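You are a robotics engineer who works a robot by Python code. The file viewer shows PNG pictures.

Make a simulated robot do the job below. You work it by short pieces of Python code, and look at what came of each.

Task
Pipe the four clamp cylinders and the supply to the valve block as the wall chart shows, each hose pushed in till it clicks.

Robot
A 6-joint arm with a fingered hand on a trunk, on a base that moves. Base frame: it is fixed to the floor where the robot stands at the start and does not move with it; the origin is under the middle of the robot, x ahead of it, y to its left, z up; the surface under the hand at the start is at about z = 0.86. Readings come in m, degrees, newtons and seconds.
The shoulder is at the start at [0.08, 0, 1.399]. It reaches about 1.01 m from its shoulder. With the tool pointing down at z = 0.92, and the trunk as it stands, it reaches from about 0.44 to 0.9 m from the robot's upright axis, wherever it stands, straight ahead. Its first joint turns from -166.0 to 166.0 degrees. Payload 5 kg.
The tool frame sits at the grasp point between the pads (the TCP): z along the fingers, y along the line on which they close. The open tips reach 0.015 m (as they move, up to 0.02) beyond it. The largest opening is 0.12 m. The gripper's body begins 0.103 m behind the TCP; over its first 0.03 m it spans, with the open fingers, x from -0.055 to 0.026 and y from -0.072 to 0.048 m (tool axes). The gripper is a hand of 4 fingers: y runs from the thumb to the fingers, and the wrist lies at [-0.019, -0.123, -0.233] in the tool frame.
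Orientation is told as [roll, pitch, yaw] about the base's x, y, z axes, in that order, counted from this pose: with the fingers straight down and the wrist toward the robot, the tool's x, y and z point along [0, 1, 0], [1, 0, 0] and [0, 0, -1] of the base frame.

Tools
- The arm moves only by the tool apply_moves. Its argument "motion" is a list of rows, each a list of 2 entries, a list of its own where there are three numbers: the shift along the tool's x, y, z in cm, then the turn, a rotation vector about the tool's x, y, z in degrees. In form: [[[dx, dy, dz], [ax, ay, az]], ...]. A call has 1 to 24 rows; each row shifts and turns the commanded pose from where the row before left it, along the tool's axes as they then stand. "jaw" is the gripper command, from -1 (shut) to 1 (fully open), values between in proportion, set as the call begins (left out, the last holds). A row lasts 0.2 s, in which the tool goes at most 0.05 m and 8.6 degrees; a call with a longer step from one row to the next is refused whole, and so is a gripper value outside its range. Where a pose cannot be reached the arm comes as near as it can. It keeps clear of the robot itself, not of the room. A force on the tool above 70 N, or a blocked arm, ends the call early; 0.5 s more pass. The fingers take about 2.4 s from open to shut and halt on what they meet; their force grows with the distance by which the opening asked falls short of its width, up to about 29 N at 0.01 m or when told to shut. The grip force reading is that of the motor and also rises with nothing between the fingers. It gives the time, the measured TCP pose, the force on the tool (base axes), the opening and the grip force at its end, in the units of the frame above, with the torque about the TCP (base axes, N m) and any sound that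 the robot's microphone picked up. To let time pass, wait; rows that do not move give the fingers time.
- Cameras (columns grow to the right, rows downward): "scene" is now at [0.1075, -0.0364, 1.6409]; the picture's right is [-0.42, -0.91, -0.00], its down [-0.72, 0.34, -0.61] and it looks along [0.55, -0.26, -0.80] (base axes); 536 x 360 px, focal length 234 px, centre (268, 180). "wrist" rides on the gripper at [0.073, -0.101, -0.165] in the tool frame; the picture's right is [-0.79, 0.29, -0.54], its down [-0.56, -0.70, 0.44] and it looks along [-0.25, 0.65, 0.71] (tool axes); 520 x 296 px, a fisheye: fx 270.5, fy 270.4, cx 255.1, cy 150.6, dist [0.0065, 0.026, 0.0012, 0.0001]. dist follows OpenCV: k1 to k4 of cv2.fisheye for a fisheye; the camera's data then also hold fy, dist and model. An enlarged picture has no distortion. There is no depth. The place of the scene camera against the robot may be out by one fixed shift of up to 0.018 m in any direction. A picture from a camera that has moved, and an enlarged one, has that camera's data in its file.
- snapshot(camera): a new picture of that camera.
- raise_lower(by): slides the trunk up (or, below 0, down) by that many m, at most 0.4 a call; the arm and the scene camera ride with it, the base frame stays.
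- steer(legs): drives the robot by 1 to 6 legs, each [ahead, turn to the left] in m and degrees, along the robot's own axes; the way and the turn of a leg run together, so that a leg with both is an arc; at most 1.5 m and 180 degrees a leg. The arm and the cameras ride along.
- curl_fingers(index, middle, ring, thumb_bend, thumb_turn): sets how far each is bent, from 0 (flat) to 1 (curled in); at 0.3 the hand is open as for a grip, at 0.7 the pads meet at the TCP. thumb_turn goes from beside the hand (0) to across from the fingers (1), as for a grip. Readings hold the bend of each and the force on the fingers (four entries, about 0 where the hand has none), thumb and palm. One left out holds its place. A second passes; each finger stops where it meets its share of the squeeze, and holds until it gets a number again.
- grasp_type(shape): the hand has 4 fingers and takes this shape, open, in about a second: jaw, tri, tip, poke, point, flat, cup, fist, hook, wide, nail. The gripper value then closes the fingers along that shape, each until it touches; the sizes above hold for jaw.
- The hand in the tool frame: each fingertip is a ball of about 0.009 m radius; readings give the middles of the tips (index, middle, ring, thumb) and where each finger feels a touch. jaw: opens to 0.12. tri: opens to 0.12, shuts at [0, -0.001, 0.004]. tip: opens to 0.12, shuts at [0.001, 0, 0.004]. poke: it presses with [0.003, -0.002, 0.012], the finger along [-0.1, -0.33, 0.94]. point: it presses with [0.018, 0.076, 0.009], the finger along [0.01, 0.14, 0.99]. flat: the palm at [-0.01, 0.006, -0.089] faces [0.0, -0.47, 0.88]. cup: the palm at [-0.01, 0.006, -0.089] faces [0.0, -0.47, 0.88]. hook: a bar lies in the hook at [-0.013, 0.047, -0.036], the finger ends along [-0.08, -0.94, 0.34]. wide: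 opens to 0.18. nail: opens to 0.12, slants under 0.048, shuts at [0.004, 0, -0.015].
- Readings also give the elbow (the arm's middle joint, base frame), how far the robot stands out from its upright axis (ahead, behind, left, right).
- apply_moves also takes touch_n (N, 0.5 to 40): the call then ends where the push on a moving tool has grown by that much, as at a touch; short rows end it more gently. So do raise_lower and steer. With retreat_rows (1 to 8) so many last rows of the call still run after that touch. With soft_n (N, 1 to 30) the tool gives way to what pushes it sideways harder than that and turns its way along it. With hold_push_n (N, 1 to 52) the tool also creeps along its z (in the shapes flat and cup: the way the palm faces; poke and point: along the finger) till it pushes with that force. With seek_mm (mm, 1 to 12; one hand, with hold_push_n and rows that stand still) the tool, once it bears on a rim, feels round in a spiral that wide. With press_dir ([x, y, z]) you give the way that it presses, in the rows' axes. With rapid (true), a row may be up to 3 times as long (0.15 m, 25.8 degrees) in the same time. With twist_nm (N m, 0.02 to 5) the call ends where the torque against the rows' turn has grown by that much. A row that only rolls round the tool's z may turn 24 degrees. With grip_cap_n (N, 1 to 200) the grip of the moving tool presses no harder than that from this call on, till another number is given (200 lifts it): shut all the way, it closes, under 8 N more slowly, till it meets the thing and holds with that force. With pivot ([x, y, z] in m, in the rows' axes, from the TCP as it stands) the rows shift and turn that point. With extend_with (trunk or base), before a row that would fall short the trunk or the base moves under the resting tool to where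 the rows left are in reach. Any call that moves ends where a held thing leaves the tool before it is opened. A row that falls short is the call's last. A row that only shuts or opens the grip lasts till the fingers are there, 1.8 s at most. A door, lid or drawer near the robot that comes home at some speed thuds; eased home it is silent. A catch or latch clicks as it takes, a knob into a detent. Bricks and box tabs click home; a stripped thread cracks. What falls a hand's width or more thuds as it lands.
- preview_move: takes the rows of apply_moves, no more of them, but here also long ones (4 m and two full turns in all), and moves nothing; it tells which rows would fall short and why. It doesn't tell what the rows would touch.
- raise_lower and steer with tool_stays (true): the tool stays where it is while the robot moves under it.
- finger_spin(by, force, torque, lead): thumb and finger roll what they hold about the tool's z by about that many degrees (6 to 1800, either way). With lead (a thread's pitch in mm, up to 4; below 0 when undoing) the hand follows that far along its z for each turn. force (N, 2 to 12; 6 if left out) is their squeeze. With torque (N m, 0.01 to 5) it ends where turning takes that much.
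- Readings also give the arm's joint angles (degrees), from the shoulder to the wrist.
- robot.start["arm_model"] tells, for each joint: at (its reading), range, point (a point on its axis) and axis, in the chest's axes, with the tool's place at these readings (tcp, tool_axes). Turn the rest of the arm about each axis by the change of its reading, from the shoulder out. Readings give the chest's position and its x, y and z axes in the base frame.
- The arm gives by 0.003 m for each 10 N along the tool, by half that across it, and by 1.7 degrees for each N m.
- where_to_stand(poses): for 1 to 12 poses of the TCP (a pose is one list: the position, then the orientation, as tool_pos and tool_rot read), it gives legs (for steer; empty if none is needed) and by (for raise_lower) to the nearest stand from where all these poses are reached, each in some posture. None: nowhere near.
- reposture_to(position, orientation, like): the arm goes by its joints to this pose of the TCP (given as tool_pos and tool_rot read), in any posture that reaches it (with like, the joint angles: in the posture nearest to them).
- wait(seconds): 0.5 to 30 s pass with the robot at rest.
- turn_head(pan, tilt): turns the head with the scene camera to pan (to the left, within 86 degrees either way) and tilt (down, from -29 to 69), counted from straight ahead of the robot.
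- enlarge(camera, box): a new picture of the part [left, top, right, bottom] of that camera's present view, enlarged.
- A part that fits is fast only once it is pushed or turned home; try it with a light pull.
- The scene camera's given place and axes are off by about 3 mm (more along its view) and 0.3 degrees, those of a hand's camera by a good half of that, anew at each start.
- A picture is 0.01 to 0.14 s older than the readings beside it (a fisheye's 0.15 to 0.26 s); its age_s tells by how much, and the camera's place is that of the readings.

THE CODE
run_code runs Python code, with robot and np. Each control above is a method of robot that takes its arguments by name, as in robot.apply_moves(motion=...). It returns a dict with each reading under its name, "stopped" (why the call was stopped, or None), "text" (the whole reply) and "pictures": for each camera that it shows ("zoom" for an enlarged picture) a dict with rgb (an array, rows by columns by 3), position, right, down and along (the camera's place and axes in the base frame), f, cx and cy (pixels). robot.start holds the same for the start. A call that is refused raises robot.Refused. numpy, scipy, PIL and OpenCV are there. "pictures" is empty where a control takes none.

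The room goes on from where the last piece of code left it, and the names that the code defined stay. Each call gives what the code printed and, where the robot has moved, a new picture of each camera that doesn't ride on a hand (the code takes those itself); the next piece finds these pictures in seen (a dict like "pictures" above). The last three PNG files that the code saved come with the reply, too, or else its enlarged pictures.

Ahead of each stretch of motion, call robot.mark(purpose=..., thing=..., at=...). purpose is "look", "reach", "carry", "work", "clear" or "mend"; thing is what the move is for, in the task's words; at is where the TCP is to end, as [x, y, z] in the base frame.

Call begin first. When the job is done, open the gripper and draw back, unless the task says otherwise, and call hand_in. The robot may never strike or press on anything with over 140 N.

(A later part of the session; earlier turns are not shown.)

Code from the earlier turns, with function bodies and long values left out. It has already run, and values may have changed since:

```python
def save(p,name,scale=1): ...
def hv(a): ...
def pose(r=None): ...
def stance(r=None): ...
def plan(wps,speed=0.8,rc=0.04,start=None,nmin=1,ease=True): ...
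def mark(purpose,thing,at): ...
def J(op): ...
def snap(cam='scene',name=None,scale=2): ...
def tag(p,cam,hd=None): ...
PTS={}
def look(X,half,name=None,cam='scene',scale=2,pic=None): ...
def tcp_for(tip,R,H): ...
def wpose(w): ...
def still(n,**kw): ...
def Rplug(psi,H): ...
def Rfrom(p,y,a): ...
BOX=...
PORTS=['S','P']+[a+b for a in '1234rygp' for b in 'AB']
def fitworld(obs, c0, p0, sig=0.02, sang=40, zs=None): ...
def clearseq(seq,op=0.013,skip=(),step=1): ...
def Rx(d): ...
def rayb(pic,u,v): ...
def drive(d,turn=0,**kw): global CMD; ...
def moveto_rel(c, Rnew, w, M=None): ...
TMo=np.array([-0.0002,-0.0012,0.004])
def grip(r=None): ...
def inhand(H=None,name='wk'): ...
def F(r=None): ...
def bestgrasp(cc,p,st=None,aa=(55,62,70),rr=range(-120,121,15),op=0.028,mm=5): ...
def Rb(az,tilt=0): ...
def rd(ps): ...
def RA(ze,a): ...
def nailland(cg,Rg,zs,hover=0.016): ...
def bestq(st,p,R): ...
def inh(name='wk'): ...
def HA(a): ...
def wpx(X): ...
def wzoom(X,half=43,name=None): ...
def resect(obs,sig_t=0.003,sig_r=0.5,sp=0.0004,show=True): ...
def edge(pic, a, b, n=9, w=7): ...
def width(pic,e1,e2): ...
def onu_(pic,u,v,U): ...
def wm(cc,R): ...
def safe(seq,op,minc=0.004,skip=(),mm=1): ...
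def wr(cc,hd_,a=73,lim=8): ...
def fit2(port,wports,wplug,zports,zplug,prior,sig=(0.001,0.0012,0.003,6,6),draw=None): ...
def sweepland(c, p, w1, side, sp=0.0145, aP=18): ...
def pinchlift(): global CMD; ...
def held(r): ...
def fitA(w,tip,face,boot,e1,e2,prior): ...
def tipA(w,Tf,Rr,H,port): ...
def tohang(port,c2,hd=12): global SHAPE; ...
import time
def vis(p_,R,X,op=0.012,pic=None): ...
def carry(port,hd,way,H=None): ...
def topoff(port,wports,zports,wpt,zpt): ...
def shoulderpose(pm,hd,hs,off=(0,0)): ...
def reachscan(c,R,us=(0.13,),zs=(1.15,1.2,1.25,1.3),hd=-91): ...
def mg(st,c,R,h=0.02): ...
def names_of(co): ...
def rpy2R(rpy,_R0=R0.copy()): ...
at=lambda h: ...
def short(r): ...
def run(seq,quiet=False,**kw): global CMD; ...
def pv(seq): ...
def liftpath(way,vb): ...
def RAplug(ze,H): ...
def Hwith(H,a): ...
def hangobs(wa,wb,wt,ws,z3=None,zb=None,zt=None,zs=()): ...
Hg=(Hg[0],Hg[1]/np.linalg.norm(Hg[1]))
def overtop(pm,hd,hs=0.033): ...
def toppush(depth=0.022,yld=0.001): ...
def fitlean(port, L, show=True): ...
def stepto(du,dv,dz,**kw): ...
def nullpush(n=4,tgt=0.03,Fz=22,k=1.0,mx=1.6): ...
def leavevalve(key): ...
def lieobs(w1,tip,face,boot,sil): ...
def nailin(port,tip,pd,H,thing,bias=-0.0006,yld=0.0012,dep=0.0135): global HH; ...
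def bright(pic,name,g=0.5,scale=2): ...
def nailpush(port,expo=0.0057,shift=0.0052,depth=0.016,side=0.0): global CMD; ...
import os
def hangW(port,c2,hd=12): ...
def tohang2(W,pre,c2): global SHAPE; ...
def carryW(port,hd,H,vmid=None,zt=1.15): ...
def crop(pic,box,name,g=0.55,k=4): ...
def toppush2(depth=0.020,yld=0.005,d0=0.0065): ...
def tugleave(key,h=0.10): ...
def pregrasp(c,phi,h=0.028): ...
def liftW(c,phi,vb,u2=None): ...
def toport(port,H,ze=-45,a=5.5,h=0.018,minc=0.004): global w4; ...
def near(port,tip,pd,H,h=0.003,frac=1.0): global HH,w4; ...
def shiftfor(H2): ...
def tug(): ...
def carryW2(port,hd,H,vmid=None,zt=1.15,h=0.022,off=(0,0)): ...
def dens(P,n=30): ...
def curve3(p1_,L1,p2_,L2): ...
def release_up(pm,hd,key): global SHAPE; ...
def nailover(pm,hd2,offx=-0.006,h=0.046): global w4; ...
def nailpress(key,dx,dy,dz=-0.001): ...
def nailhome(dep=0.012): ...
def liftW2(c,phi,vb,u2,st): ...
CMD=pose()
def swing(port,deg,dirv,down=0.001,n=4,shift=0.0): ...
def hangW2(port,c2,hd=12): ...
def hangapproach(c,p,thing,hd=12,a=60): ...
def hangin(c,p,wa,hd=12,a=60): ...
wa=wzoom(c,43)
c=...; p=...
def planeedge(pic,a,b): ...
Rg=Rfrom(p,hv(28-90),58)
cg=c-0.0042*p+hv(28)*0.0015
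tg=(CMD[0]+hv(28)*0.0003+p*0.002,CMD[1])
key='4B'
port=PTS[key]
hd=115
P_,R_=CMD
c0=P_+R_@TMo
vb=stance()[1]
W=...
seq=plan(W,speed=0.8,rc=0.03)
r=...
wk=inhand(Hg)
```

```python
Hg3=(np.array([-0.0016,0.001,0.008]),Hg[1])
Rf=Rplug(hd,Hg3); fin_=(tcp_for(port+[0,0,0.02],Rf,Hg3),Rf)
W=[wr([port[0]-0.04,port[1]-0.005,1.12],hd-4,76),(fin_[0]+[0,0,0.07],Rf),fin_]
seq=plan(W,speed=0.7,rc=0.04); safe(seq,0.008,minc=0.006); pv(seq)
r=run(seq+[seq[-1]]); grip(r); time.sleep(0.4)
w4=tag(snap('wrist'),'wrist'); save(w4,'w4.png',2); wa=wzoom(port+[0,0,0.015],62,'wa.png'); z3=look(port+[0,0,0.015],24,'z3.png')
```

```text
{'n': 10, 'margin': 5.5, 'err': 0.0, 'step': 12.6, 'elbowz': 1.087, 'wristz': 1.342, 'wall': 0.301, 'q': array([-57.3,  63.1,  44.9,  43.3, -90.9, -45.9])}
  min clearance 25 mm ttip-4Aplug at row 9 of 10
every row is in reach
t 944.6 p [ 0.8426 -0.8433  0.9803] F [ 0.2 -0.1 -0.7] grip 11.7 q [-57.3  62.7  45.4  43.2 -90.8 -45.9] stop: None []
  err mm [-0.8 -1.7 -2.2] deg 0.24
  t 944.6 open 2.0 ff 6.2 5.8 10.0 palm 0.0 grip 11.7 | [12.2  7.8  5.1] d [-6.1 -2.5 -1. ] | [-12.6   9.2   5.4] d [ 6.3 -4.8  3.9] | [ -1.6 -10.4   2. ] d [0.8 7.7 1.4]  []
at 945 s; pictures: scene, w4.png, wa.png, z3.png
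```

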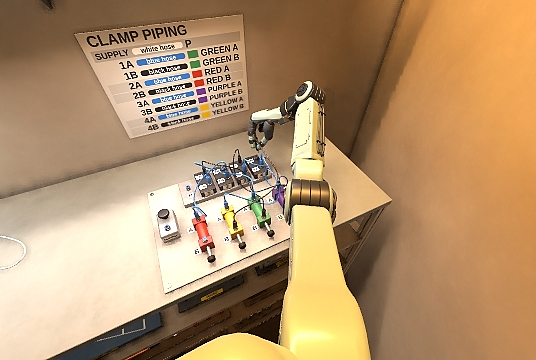

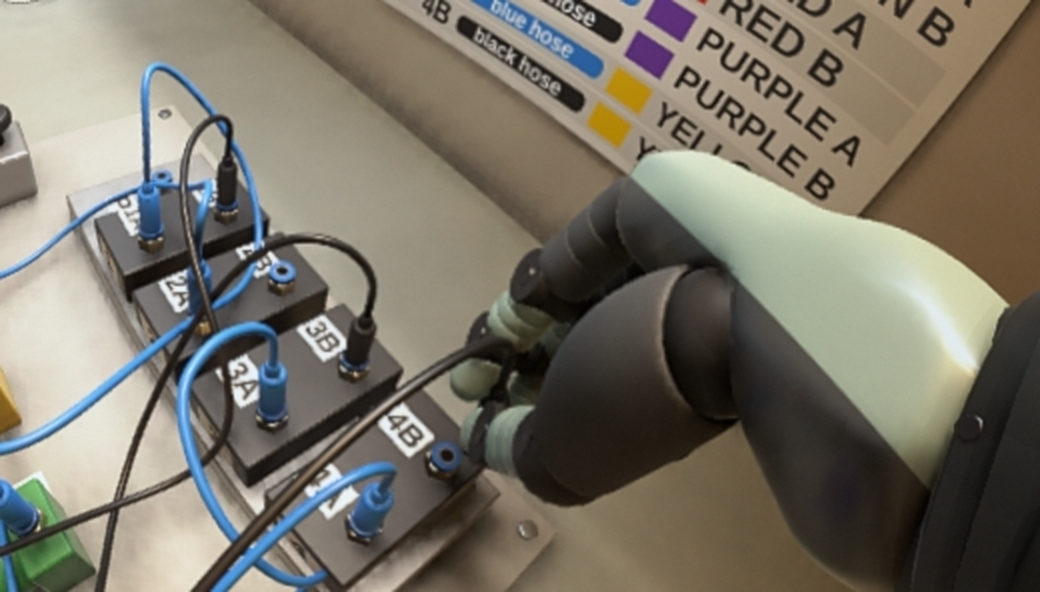

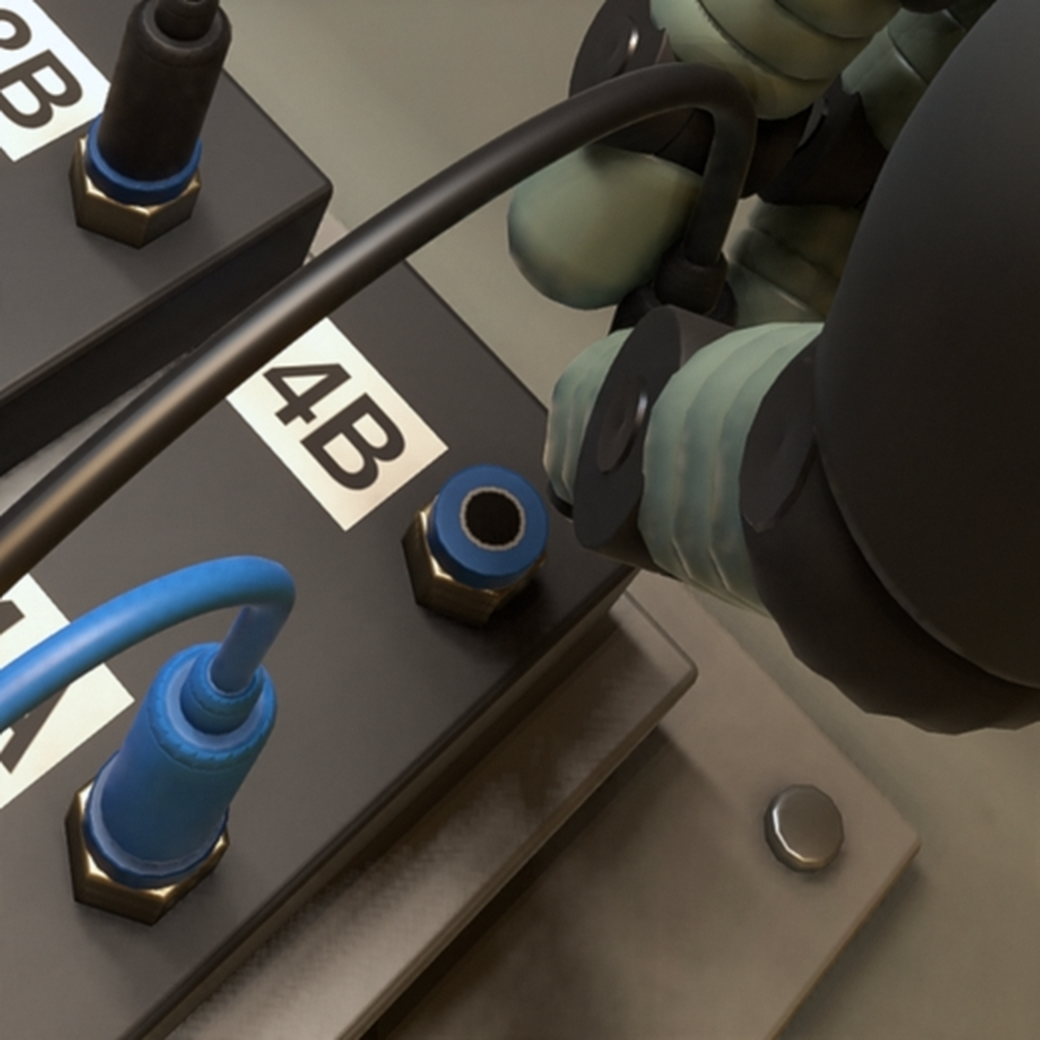

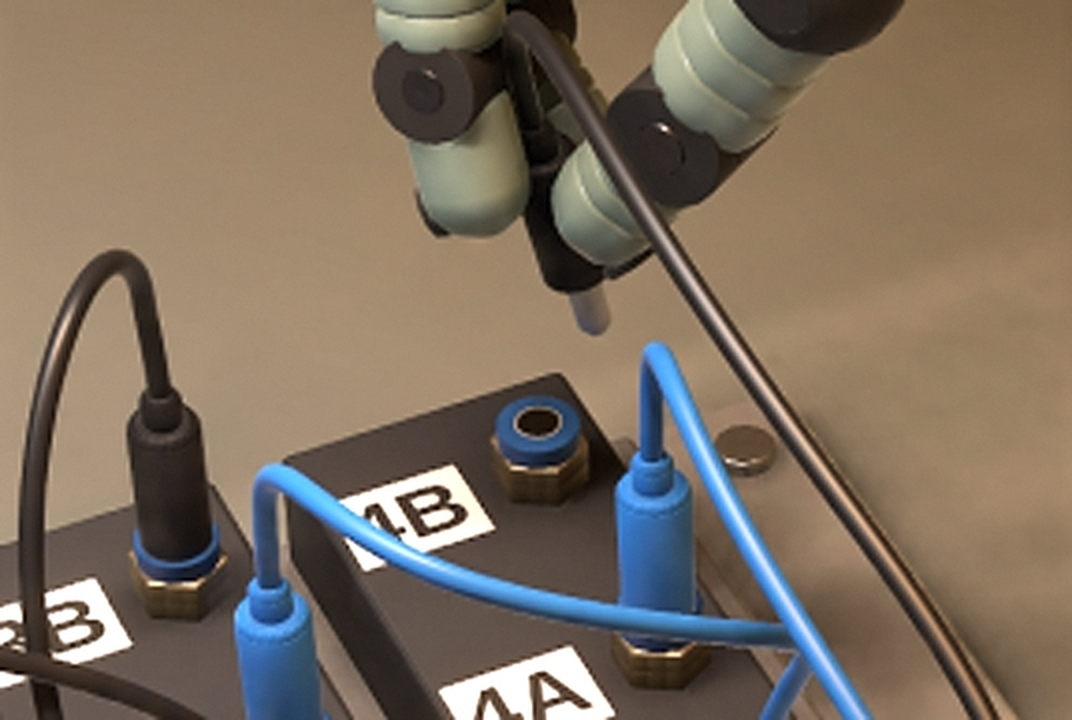

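```python
for k in PORTS: PTS[k+'top']=PTS[k]+[0,0,0.032]
wb=wzoom(PTS['2B'],25,'wb.png'); os.remove('wb.png'); bright(wb,'wb.png',0.7,1)
crop(wa,(600,190,780,370),'ca.png',g=0.42); crop(z3,(480,100,650,460),'cz.png',k=3,g=0.5)
```

```text
at 945 s; pictures: wb.png, ca.png, cz.png
```

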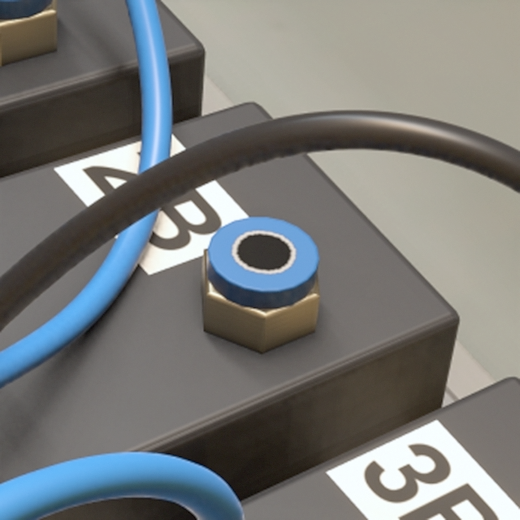

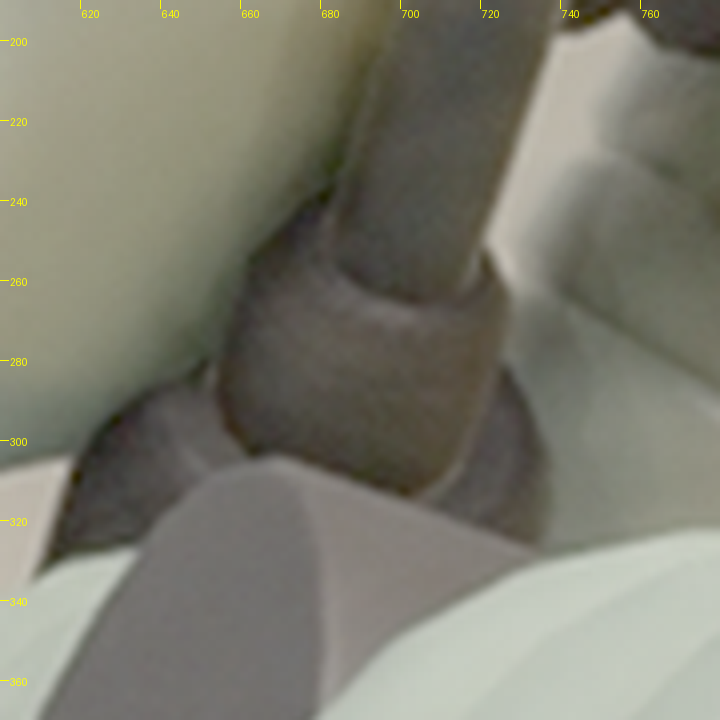

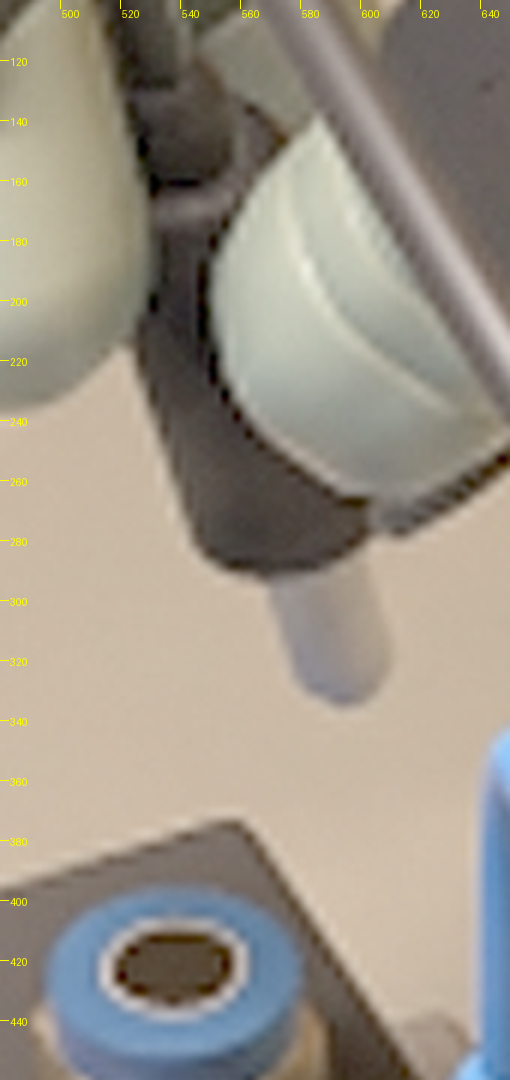

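```python
wports=[(wa,'4B',492,518),(wb,'2B',528,506),(wa,'4Atop',232,674)]
zports=[(z3,'4B',538,422.5),(z3,'4Atop',652,461),(z3,'3Btop',160,396),(z3,'3Atop',269,586)]
wpl=[(wa,'pt',701,250,0.0),(wa,'pt',688,286,0.0055)]; zpl=[(z3,'pt',534,124,0.0),(z3,'pt',595,322,0.0465),(z3,'sil',526,222,0.0061),(z3,'sil',543,273,0.0061)]
def Hprior(C,a,yaw): return (np.array(C)/1000,np.array([-np.cos(np.radians(a))*np.cos(np.radians(yaw)),np.sin(np.radians(yaw)),np.sin(np.radians(a))*np.cos(np.radians(yaw))]))
pr=Hprior([-2.0,1.5,7.5],66,-6)
H,tip,pd=fit2(port,wports,wpl,zports,zpl,pr,sig=(0.001,0.0012,0.003,10,10),draw=z3)
H_,tip_,pd_=fit2(port,wports,wpl,zports,zpl,pr,sig=(0.003,0.003,0.006,15,15))
```

```text
cam shift mm [-2.  -1.5  0.5] sd [1.3 1.2 1.6] rot deg [-0.14 -0.33 -0.16] res [0.3 0.1 0.4]
cam shift mm [-0.8 -1.6  0.6] sd [1.6 1.4 1.6] rot deg [ 0.03  0.01 -0.04] res [0.4 0.4 0.4 0.4]
C [-0.0028  0.0017  0.0093] a 65.6 yaw -11.8 maxres 0.7 tip-port [  0.3 -11.9  18.2] sd [0.9 0.5 0.7] dir [-0.0005 -0.2001 -0.9798]
cam shift mm [-2.  -1.5  0.5] sd [1.3 1.2 1.6] rot deg [-0.14 -0.33 -0.16] res [0.3 0.1 0.4]
cam shift mm [-0.8 -1.6  0.6] sd [1.6 1.4 1.6] rot deg [ 0.03  0.01 -0.04] res [0.4 0.4 0.4 0.4]
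C [-0.003   0.0018  0.0095] a 65.5 yaw -11.8 maxres 0.4 tip-port [  0.5 -12.   18.1] sd [1.  0.5 0.7] dir [-0.     -0.2023 -0.9793]
at 945 s; pictures: zko.png
```

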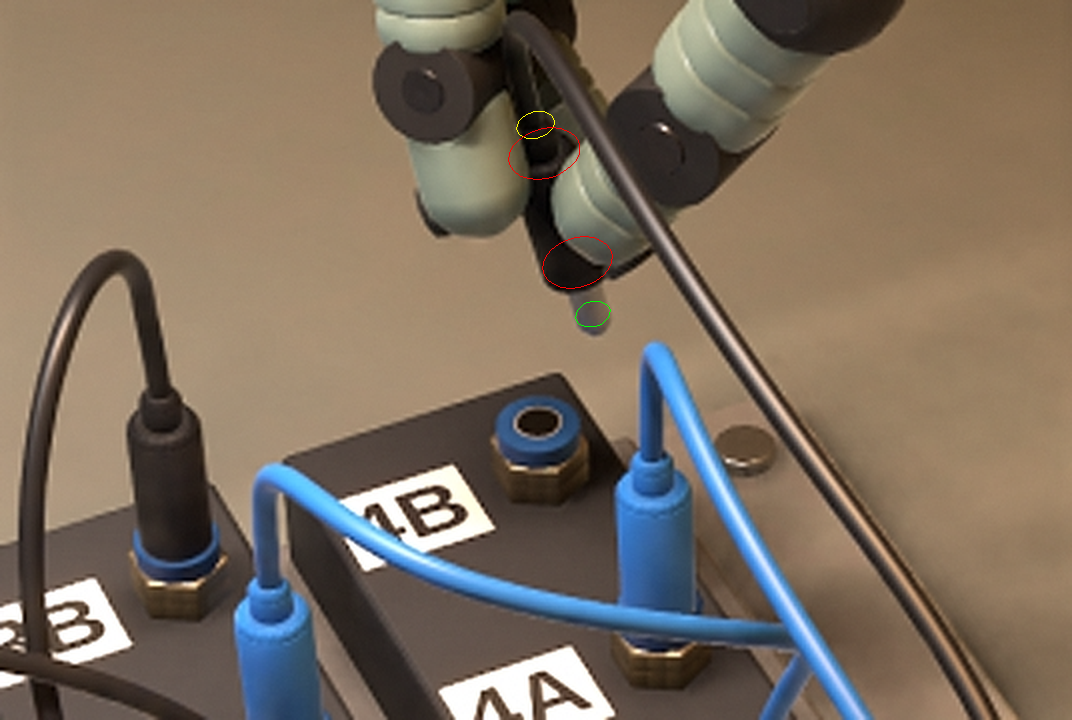

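```python
r=near(port,tip+[-0.0005,0,0],pd,H,h=0.005,frac=0.95)
wa=wzoom(port+[0,0,0.015],62,'wa.png'); z3=look(port+[0,0,0.015],24,'z3.png'); wb=wzoom(PTS['2B'],25,'wb.png'); os.remove('wb.png'); bright(wb,'wb.png',0.7,1)
```

```text
{'n': 9, 'margin': 23.9, 'err': 0.0, 'step': 2.6, 'elbowz': 1.115, 'wristz': 1.184, 'wall': 0.364, 'q': array([-55.3,  66.7,  30.2,  52.8, -87.6, -49.6])}
  min clearance 22 mm ttip-4Aplug at row 8 of 9
t 946.6 p [ 0.8448 -0.8393  0.9679] F [ 0.8 -0.  -1.2] grip 12.5 q [-55.2  67.3  28.5  52.8 -86.7 -50.4] stop: None []
  err mm [ 1.2 -2.5 -1.6] deg 0.48
  t 946.6 open 2.0 ff 6.2 5.8 9.9 palm 0.0 grip 12.5 | [12.2  7.8  5.1] d [-5.6 -2.4 -1.2] | [-12.6   9.2   5.4] d [ 5.7 -3.8  3. ] | [ -1.6 -10.4   2. ] d [0.4 8.3 2.7]  []
at 947 s; pictures: scene, wa.png, z3.png, wb.png
```

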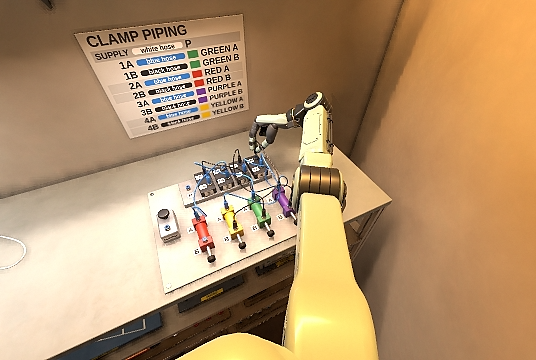

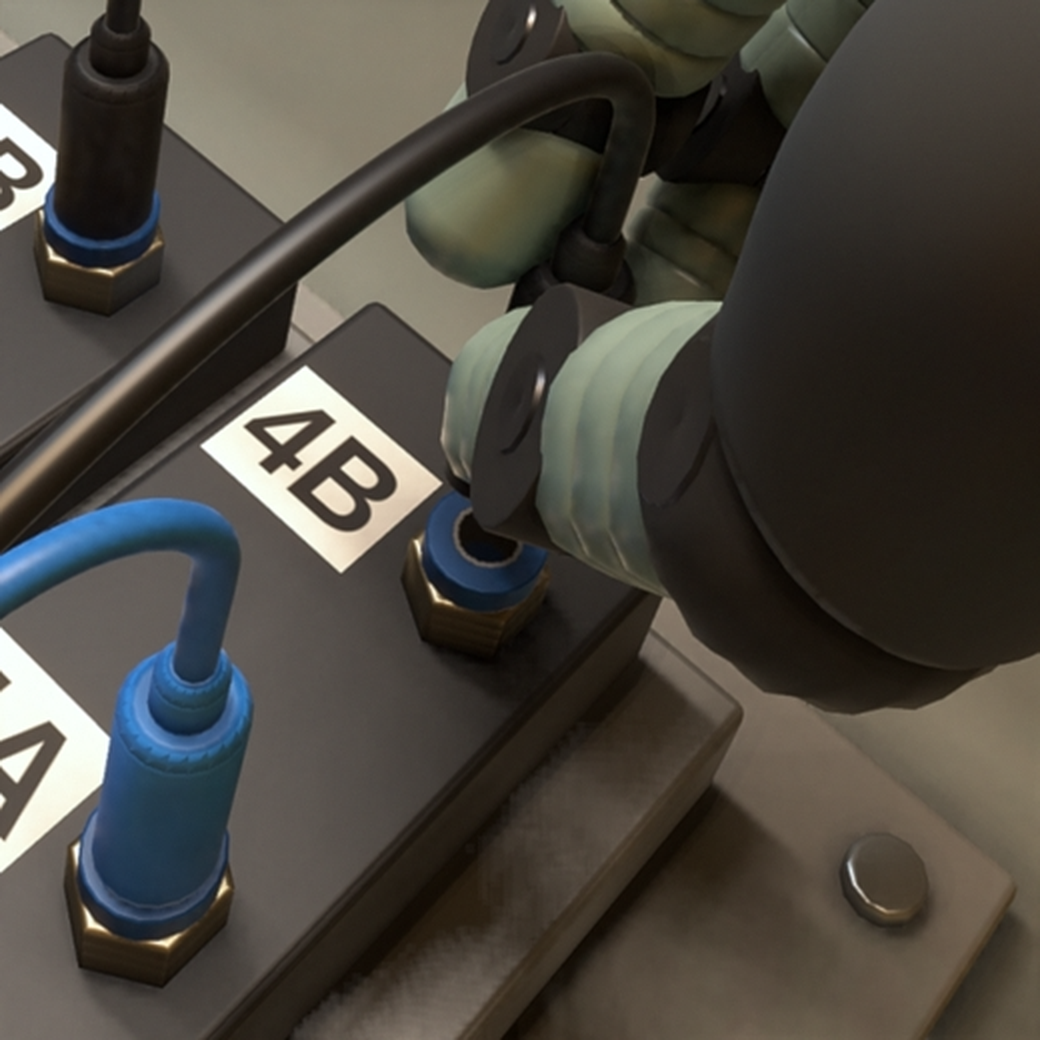

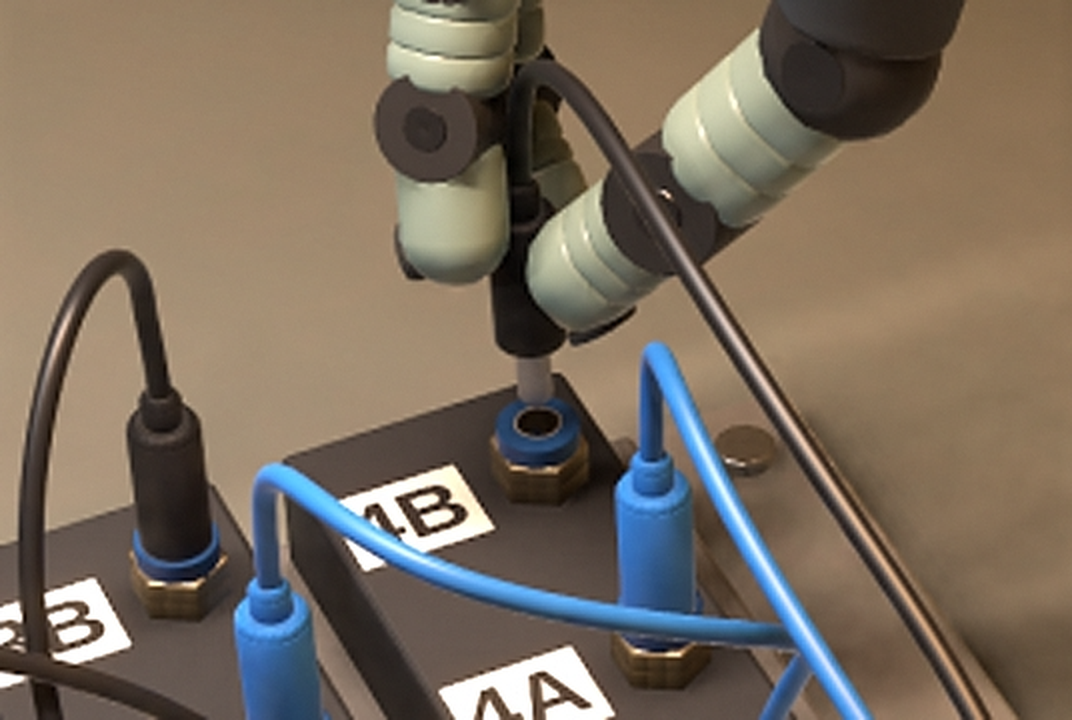

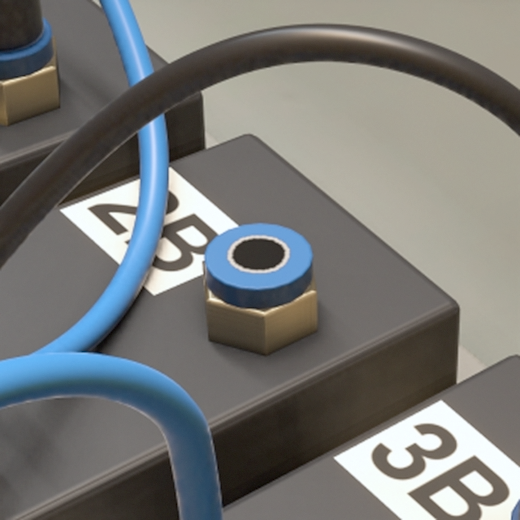

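```python
wports=[(wa,'4B',488,536),(wb,'2B',519,510),(wa,'4Atop',196,666),(wa,'3Btop',122,22)]
wpl=[(wa,'pt',601,228,0.0),(wa,'pt',587,264,0.0055)]; zpl=[(z3,'pt',523,183,0.0),(z3,'pt',535.5,391,0.0465),(z3,'sil',492,290,0.0061),(z3,'sil',495,325,0.0061)]
zports=[(z3,)+q[1:] for q in zports]
H,tip,pd=fit2(port,wports,wpl,zports,zpl,pr,sig=(0.001,0.0012,0.003,10,10),draw=z3)
H_,tip_,pd_=fit2(port,wports,wpl,zports,zpl,pr,sig=(0.003,0.003,0.006,15,15)); crop(wa,(510,170,690,350),'ca.png',g=0.42); crop(z3,(460,160,630,460),'cz.png',k=3,g=0.5)
```

```text
cam shift mm [-1.6 -2.   0.5] sd [1.2 0.9 1.5] rot deg [-0.15 -0.28 -0.15] res [0.3 0.1 0.4 0.2]
cam shift mm [-0.8 -1.6  0.6] sd [1.6 1.4 1.6] rot deg [ 0.03  0.01 -0.04] res [0.4 0.4 0.5 0.4]
C [-0.0032  0.0018  0.01  ] a 65.3 yaw -11.7 maxres 1.0 tip-port [ 1.6 -0.7  6. ] sd [0.9 0.5 0.6] dir [ 0.0052 -0.0113 -0.9999]
cam shift mm [-1.6 -2.   0.5] sd [1.2 0.9 1.5] rot deg [-0.15 -0.28 -0.15] res [0.3 0.1 0.4 0.2]
cam shift mm [-0.8 -1.6  0.6] sd [1.6 1.4 1.6] rot deg [ 0.03  0.01 -0.04] res [0.4 0.4 0.5 0.4]
C [-0.0034  0.002   0.0102] a 65.1 yaw -11.7 maxres 0.9 tip-port [ 1.8 -0.8  5.7] sd [1.  0.5 0.7] dir [ 0.0063 -0.0149 -0.9999]
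at 947 s; pictures: zko.png, ca.png, cz.png
```

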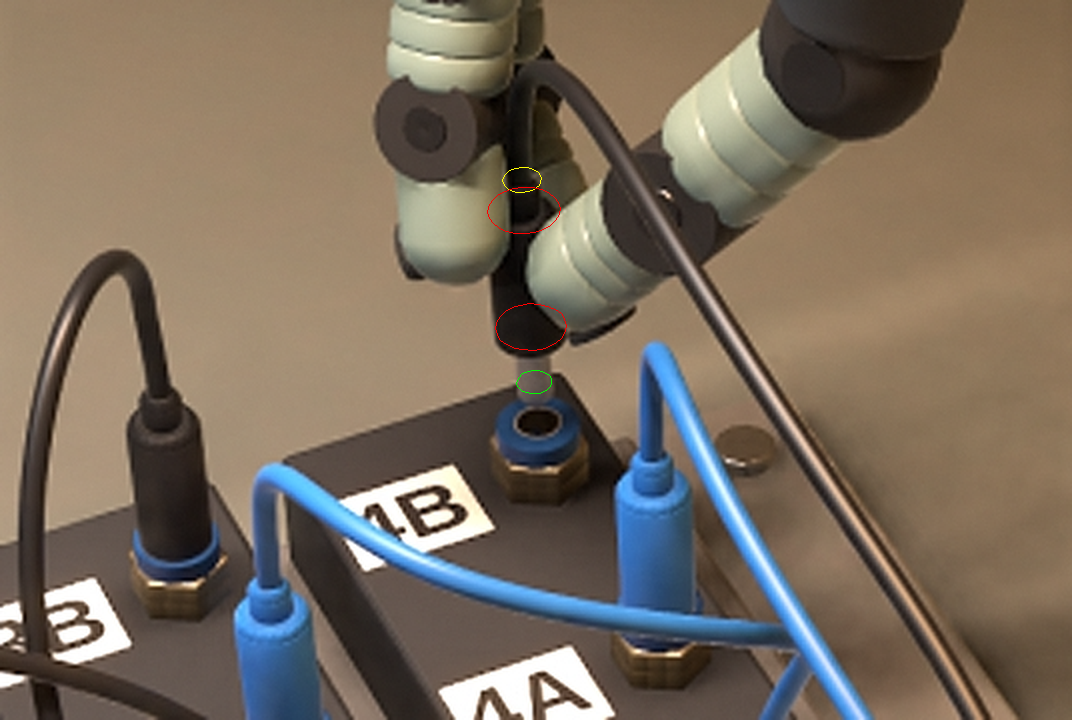

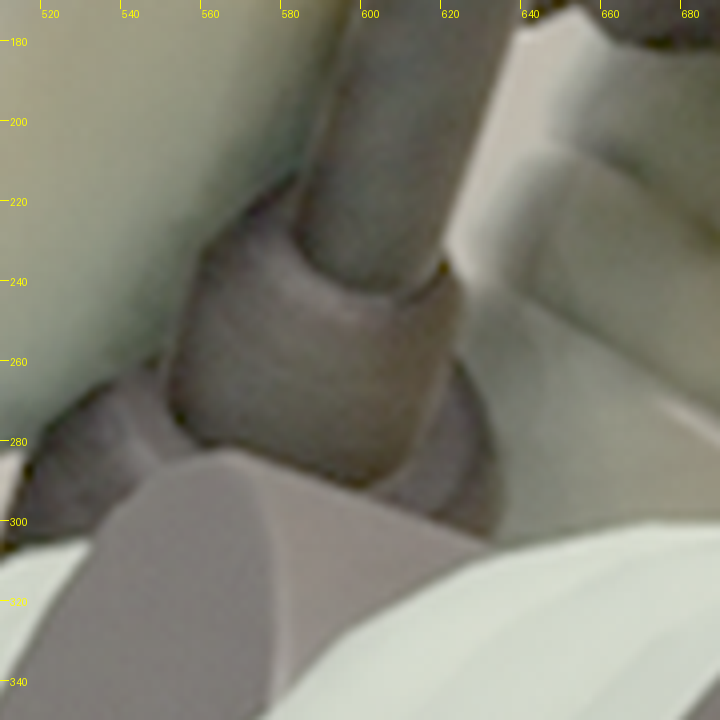

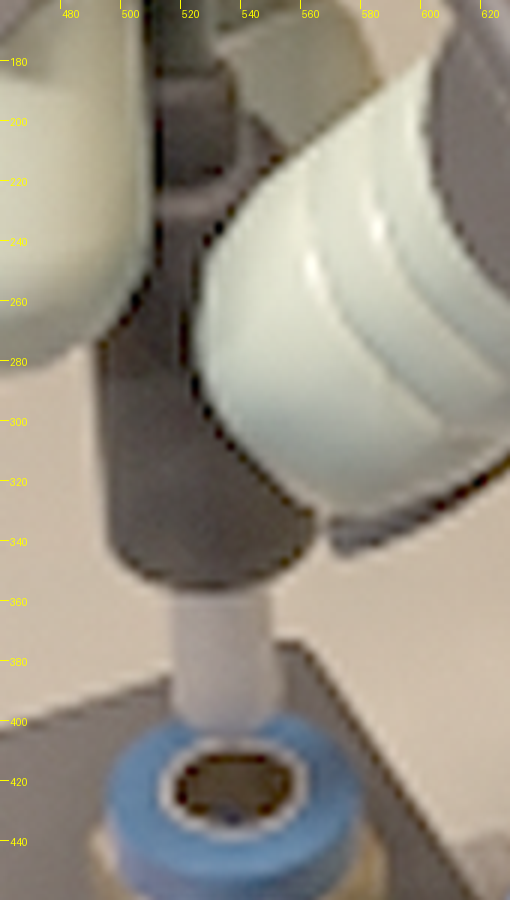

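```python
za=pose()[0][2]; p0_=CMD[0].copy()+[-0.0007,0.0003,0]
mark('work','black hose into valve port 4B',p0_+[0,0,-0.015])
r=run([(p0_+[0,0,-0.0155*t],CMD[1]) for t in np.linspace(0,1,8)[1:]],touch_n=8); grip(r); print(F(r),za-pose()[0][2]); time.sleep(0.4)
w4=tag(snap('wrist'),'wrist'); wa=wzoom(port+[0,0,0.015],62,'wa.png'); z3=look(port+[0,0,0.015],24,'z3.png'); crop(z3,(460,200,630,480),'cz.png',k=3)
```

```text
t 948.3 p [ 0.8432 -0.8393  0.9566] F [-1.1 -0.2  4.7] grip 11.8 q [-55.1  67.4  26.2  53.  -85.3 -52.3] stop: None []
  err mm [ 0.3 -2.8  2.6] deg 0.48
  t 948.3 open 2.5 ff 7.3 6.6 11.5 palm 0.1 grip 11.8 | [12.2  7.8  5.1] d [-5.7 -3.1 -1.4] | [-12.6   9.2   5.4] d [ 5.6 -3.7  3.6] | [ -1.6 -10.4   2. ] d [-0.3  7.2  2.1]  []
[-1.1 -0.2  4.7] 0.011299999999999977
at 948 s; pictures: scene, wa.png, z3.png, cz.png
```

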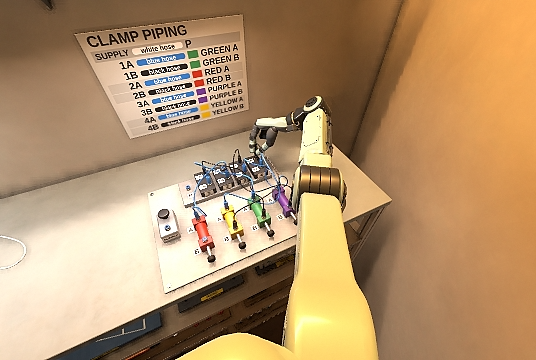

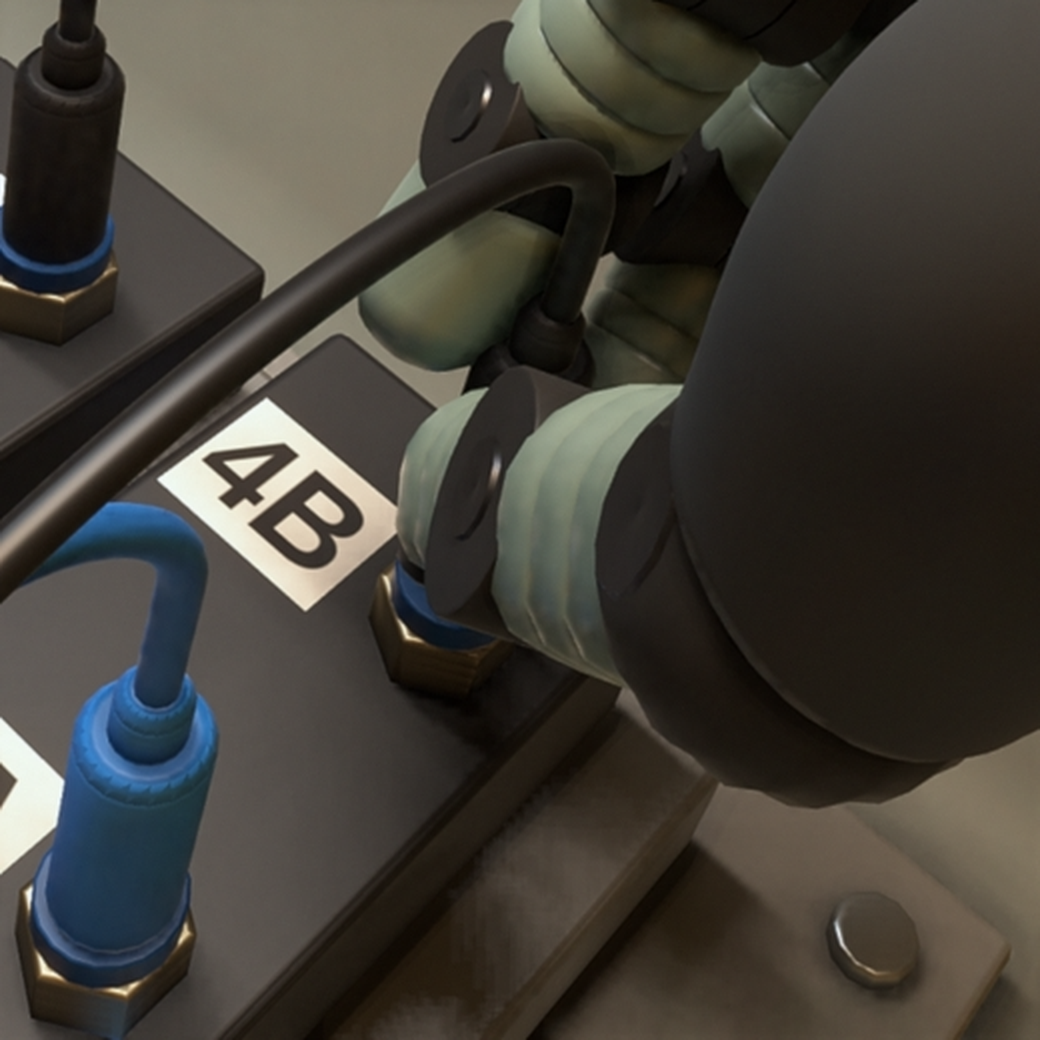

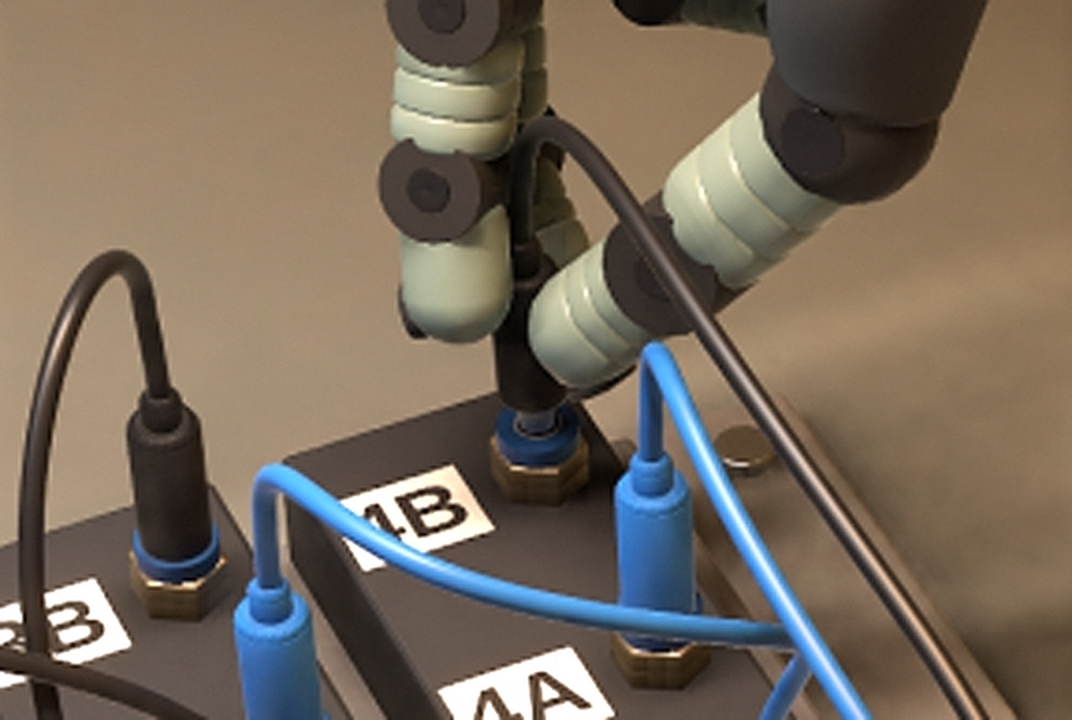

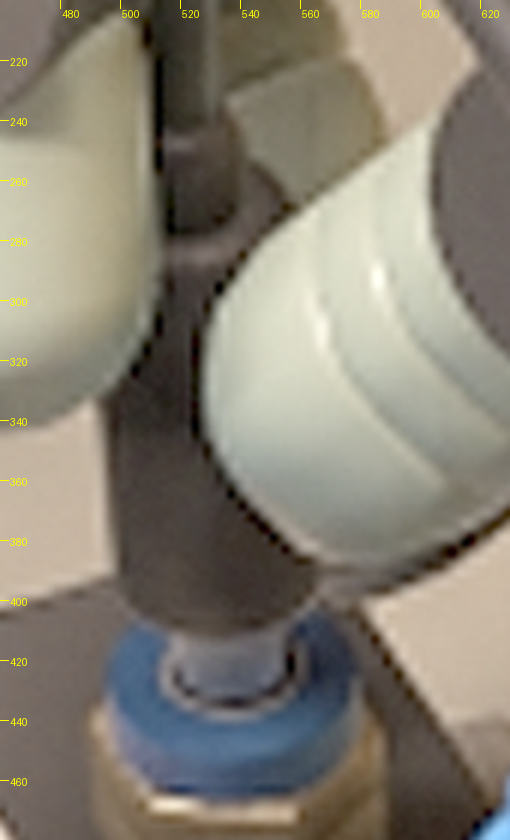

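```python
Tw,Rw=resect(wports,show=False); P_,R_=pose(); pm=port-(Tw(port)-port); print(pm,P_+R_@H[0]); pm[:2]=(pm[:2]+(P_+R_@H[0])[:2])/2
R=release_up(pm,hd,'4B')
R=nailover(pm,115,offx=0.0)
z3=look(port+[0,0,0.026],24,'z3.png'); wa=wzoom(port+[0,0,0.025],45,'wa.png'); bright(wa,'wa.png',0.5)
```

```text
[ 0.8455 -0.8374  0.925 ] [ 0.8464 -0.8367  0.9468]
  t 949.4 open 25.6 ff 0.0 0.1 0.1 palm 0.0 grip 0.1 | [12.1 21.   4.9] | [-10.9  20.9   4.2] | [ -0.6 -22.4   3. ]  []
{'n': 9, 'margin': 17.8, 'err': 0.0, 'step': 6.2, 'elbowz': 1.118, 'wristz': 1.262, 'wall': 0.362, 'q': array([-61.7,  63.1,  58.3,  30.1, -97.2, -42. ])}
  min clearance 14 mm ttip-4Aplug at row 0 of 9
{'n': 12, 'margin': 17.8, 'err': 0.0, 'step': 1.0, 'elbowz': 1.087, 'wristz': 1.262, 'wall': 0.361, 'q': array([-61.7,  58.2,  55.5,  29.9, -90.5, -45.8])}
  min clearance 14 mm ttip-4Aplug at row 10 of 12
every row is in reach
t 957.2 p [ 0.8495 -0.843   0.9539] F [ 0.2  0.7 -0.1] grip 0.1 q [-61.5  58.5  54.3  30.  -89.9 -46. ] stop: None []
  err mm [ 0.6 -3.2 -1.6] deg 0.30
  t 957.2 open 24.7 ff 0.0 0.0 0.1 palm 0.0 grip 0.1 | [  3.7  21.5 -14.7] | [  3.2 -22.1 -17.2]  []
at 957 s; pictures: scene, z3.png, wa.png
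```

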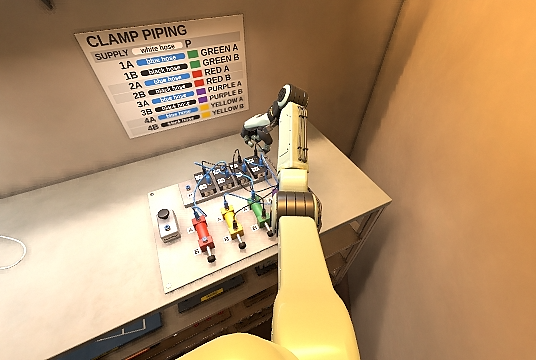

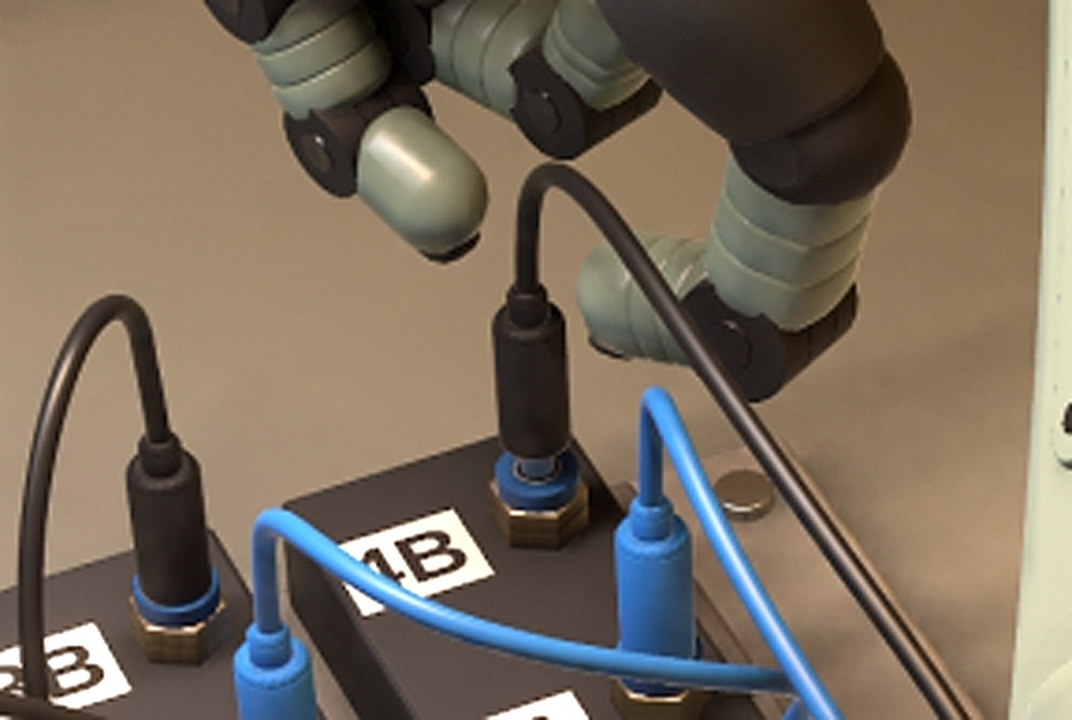

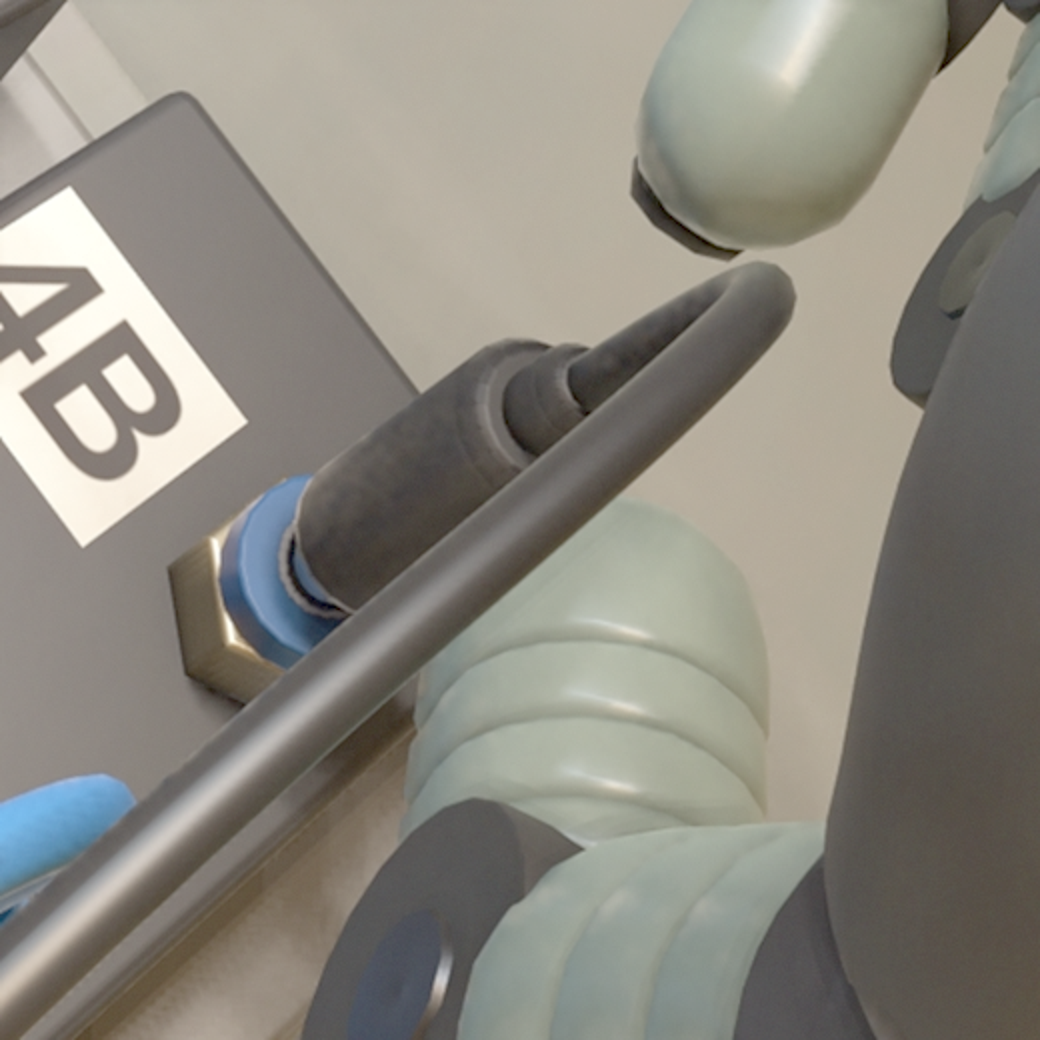

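```python
c_,p_=fitworld(hangobs(wa,(595,380),None,[(340,453),(465,358)],z3,(527,292),None,[(492,335),(498,430),(566,335),(570,425)])+[(z3,'pt',537,467,0.0395)],port+[0,0,0.021],[0,0,-1.],sig=0.003,sang=4)
P_,R_=wpose(wa); top_=c_-p_*0.018; a1=R_.T@(top_-P_); print('boot top in tool',a1*1000)
o,d=rayb(wa,595,380); X=o+d*(pm[2]+0.0395-o[2])/d[2]; a2=R_.T@(X-P_); print(X,a2*1000)
am=(a1+a2)/2; dx,dy=am[0]-0.0045,am[1]+0.0018; print(dx,dy)
assert abs(dx)<0.006 and abs(dy)<0.004
r=nailpress('4B',dx,dy,dz=0.0)
f=F()
if np.hypot(f[0],f[1])<3.5 and f[2]>5: r=nailhome()
time.sleep(0.3); z3=look(port+[0,0,0.022],22,'z3.png')
```

```text
C [ 0.8439 -0.8371  0.9493] p [ 0.0111 -0.0006 -0.9999] az -3.3 el -89.4 sd mm [1.5 0.7 1.7] deg [0.4 1. ] maxres 1.1
boot top in tool [  7.8926  -2.3302 -12.9884]
[ 0.8459 -0.8367  0.9645] [  7.241   -0.1161 -10.1755]
0.0030668337687097423 0.0005768580341590261
  t 958.5 open 1.0 ff 0.0 0.1 0.1 palm 0.1 grip 0.2 | [  5.8   7.3 -14.3] | [  3.5 -12.8 -15.5]  []
[-0.3  0.1  0.4]
  t 960.0 open 0.0 ff 0.0 0.1 0.0 palm 0.0 grip 10.0 | [  6.1   5.3 -15.3] | [  3.9 -11.2 -17.3]  []
[0.4 0.2 7.5] descended 0.0049000000000000155
  t 961.5 open 0.0 ff 3.8 0.1 1.0 palm 0.0 grip 9.7 | [  5.9   5.2 -16.2] d [ 2.4 -5.   8. ] | [  4.4 -10.5 -18.4] d [-5.1  6.6 10.2]  [('heard', 'snap')]
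[ 0.2 -1.5 15.8] descended 0.006899999999999906
at 962 s; pictures: scene, z3.png
```

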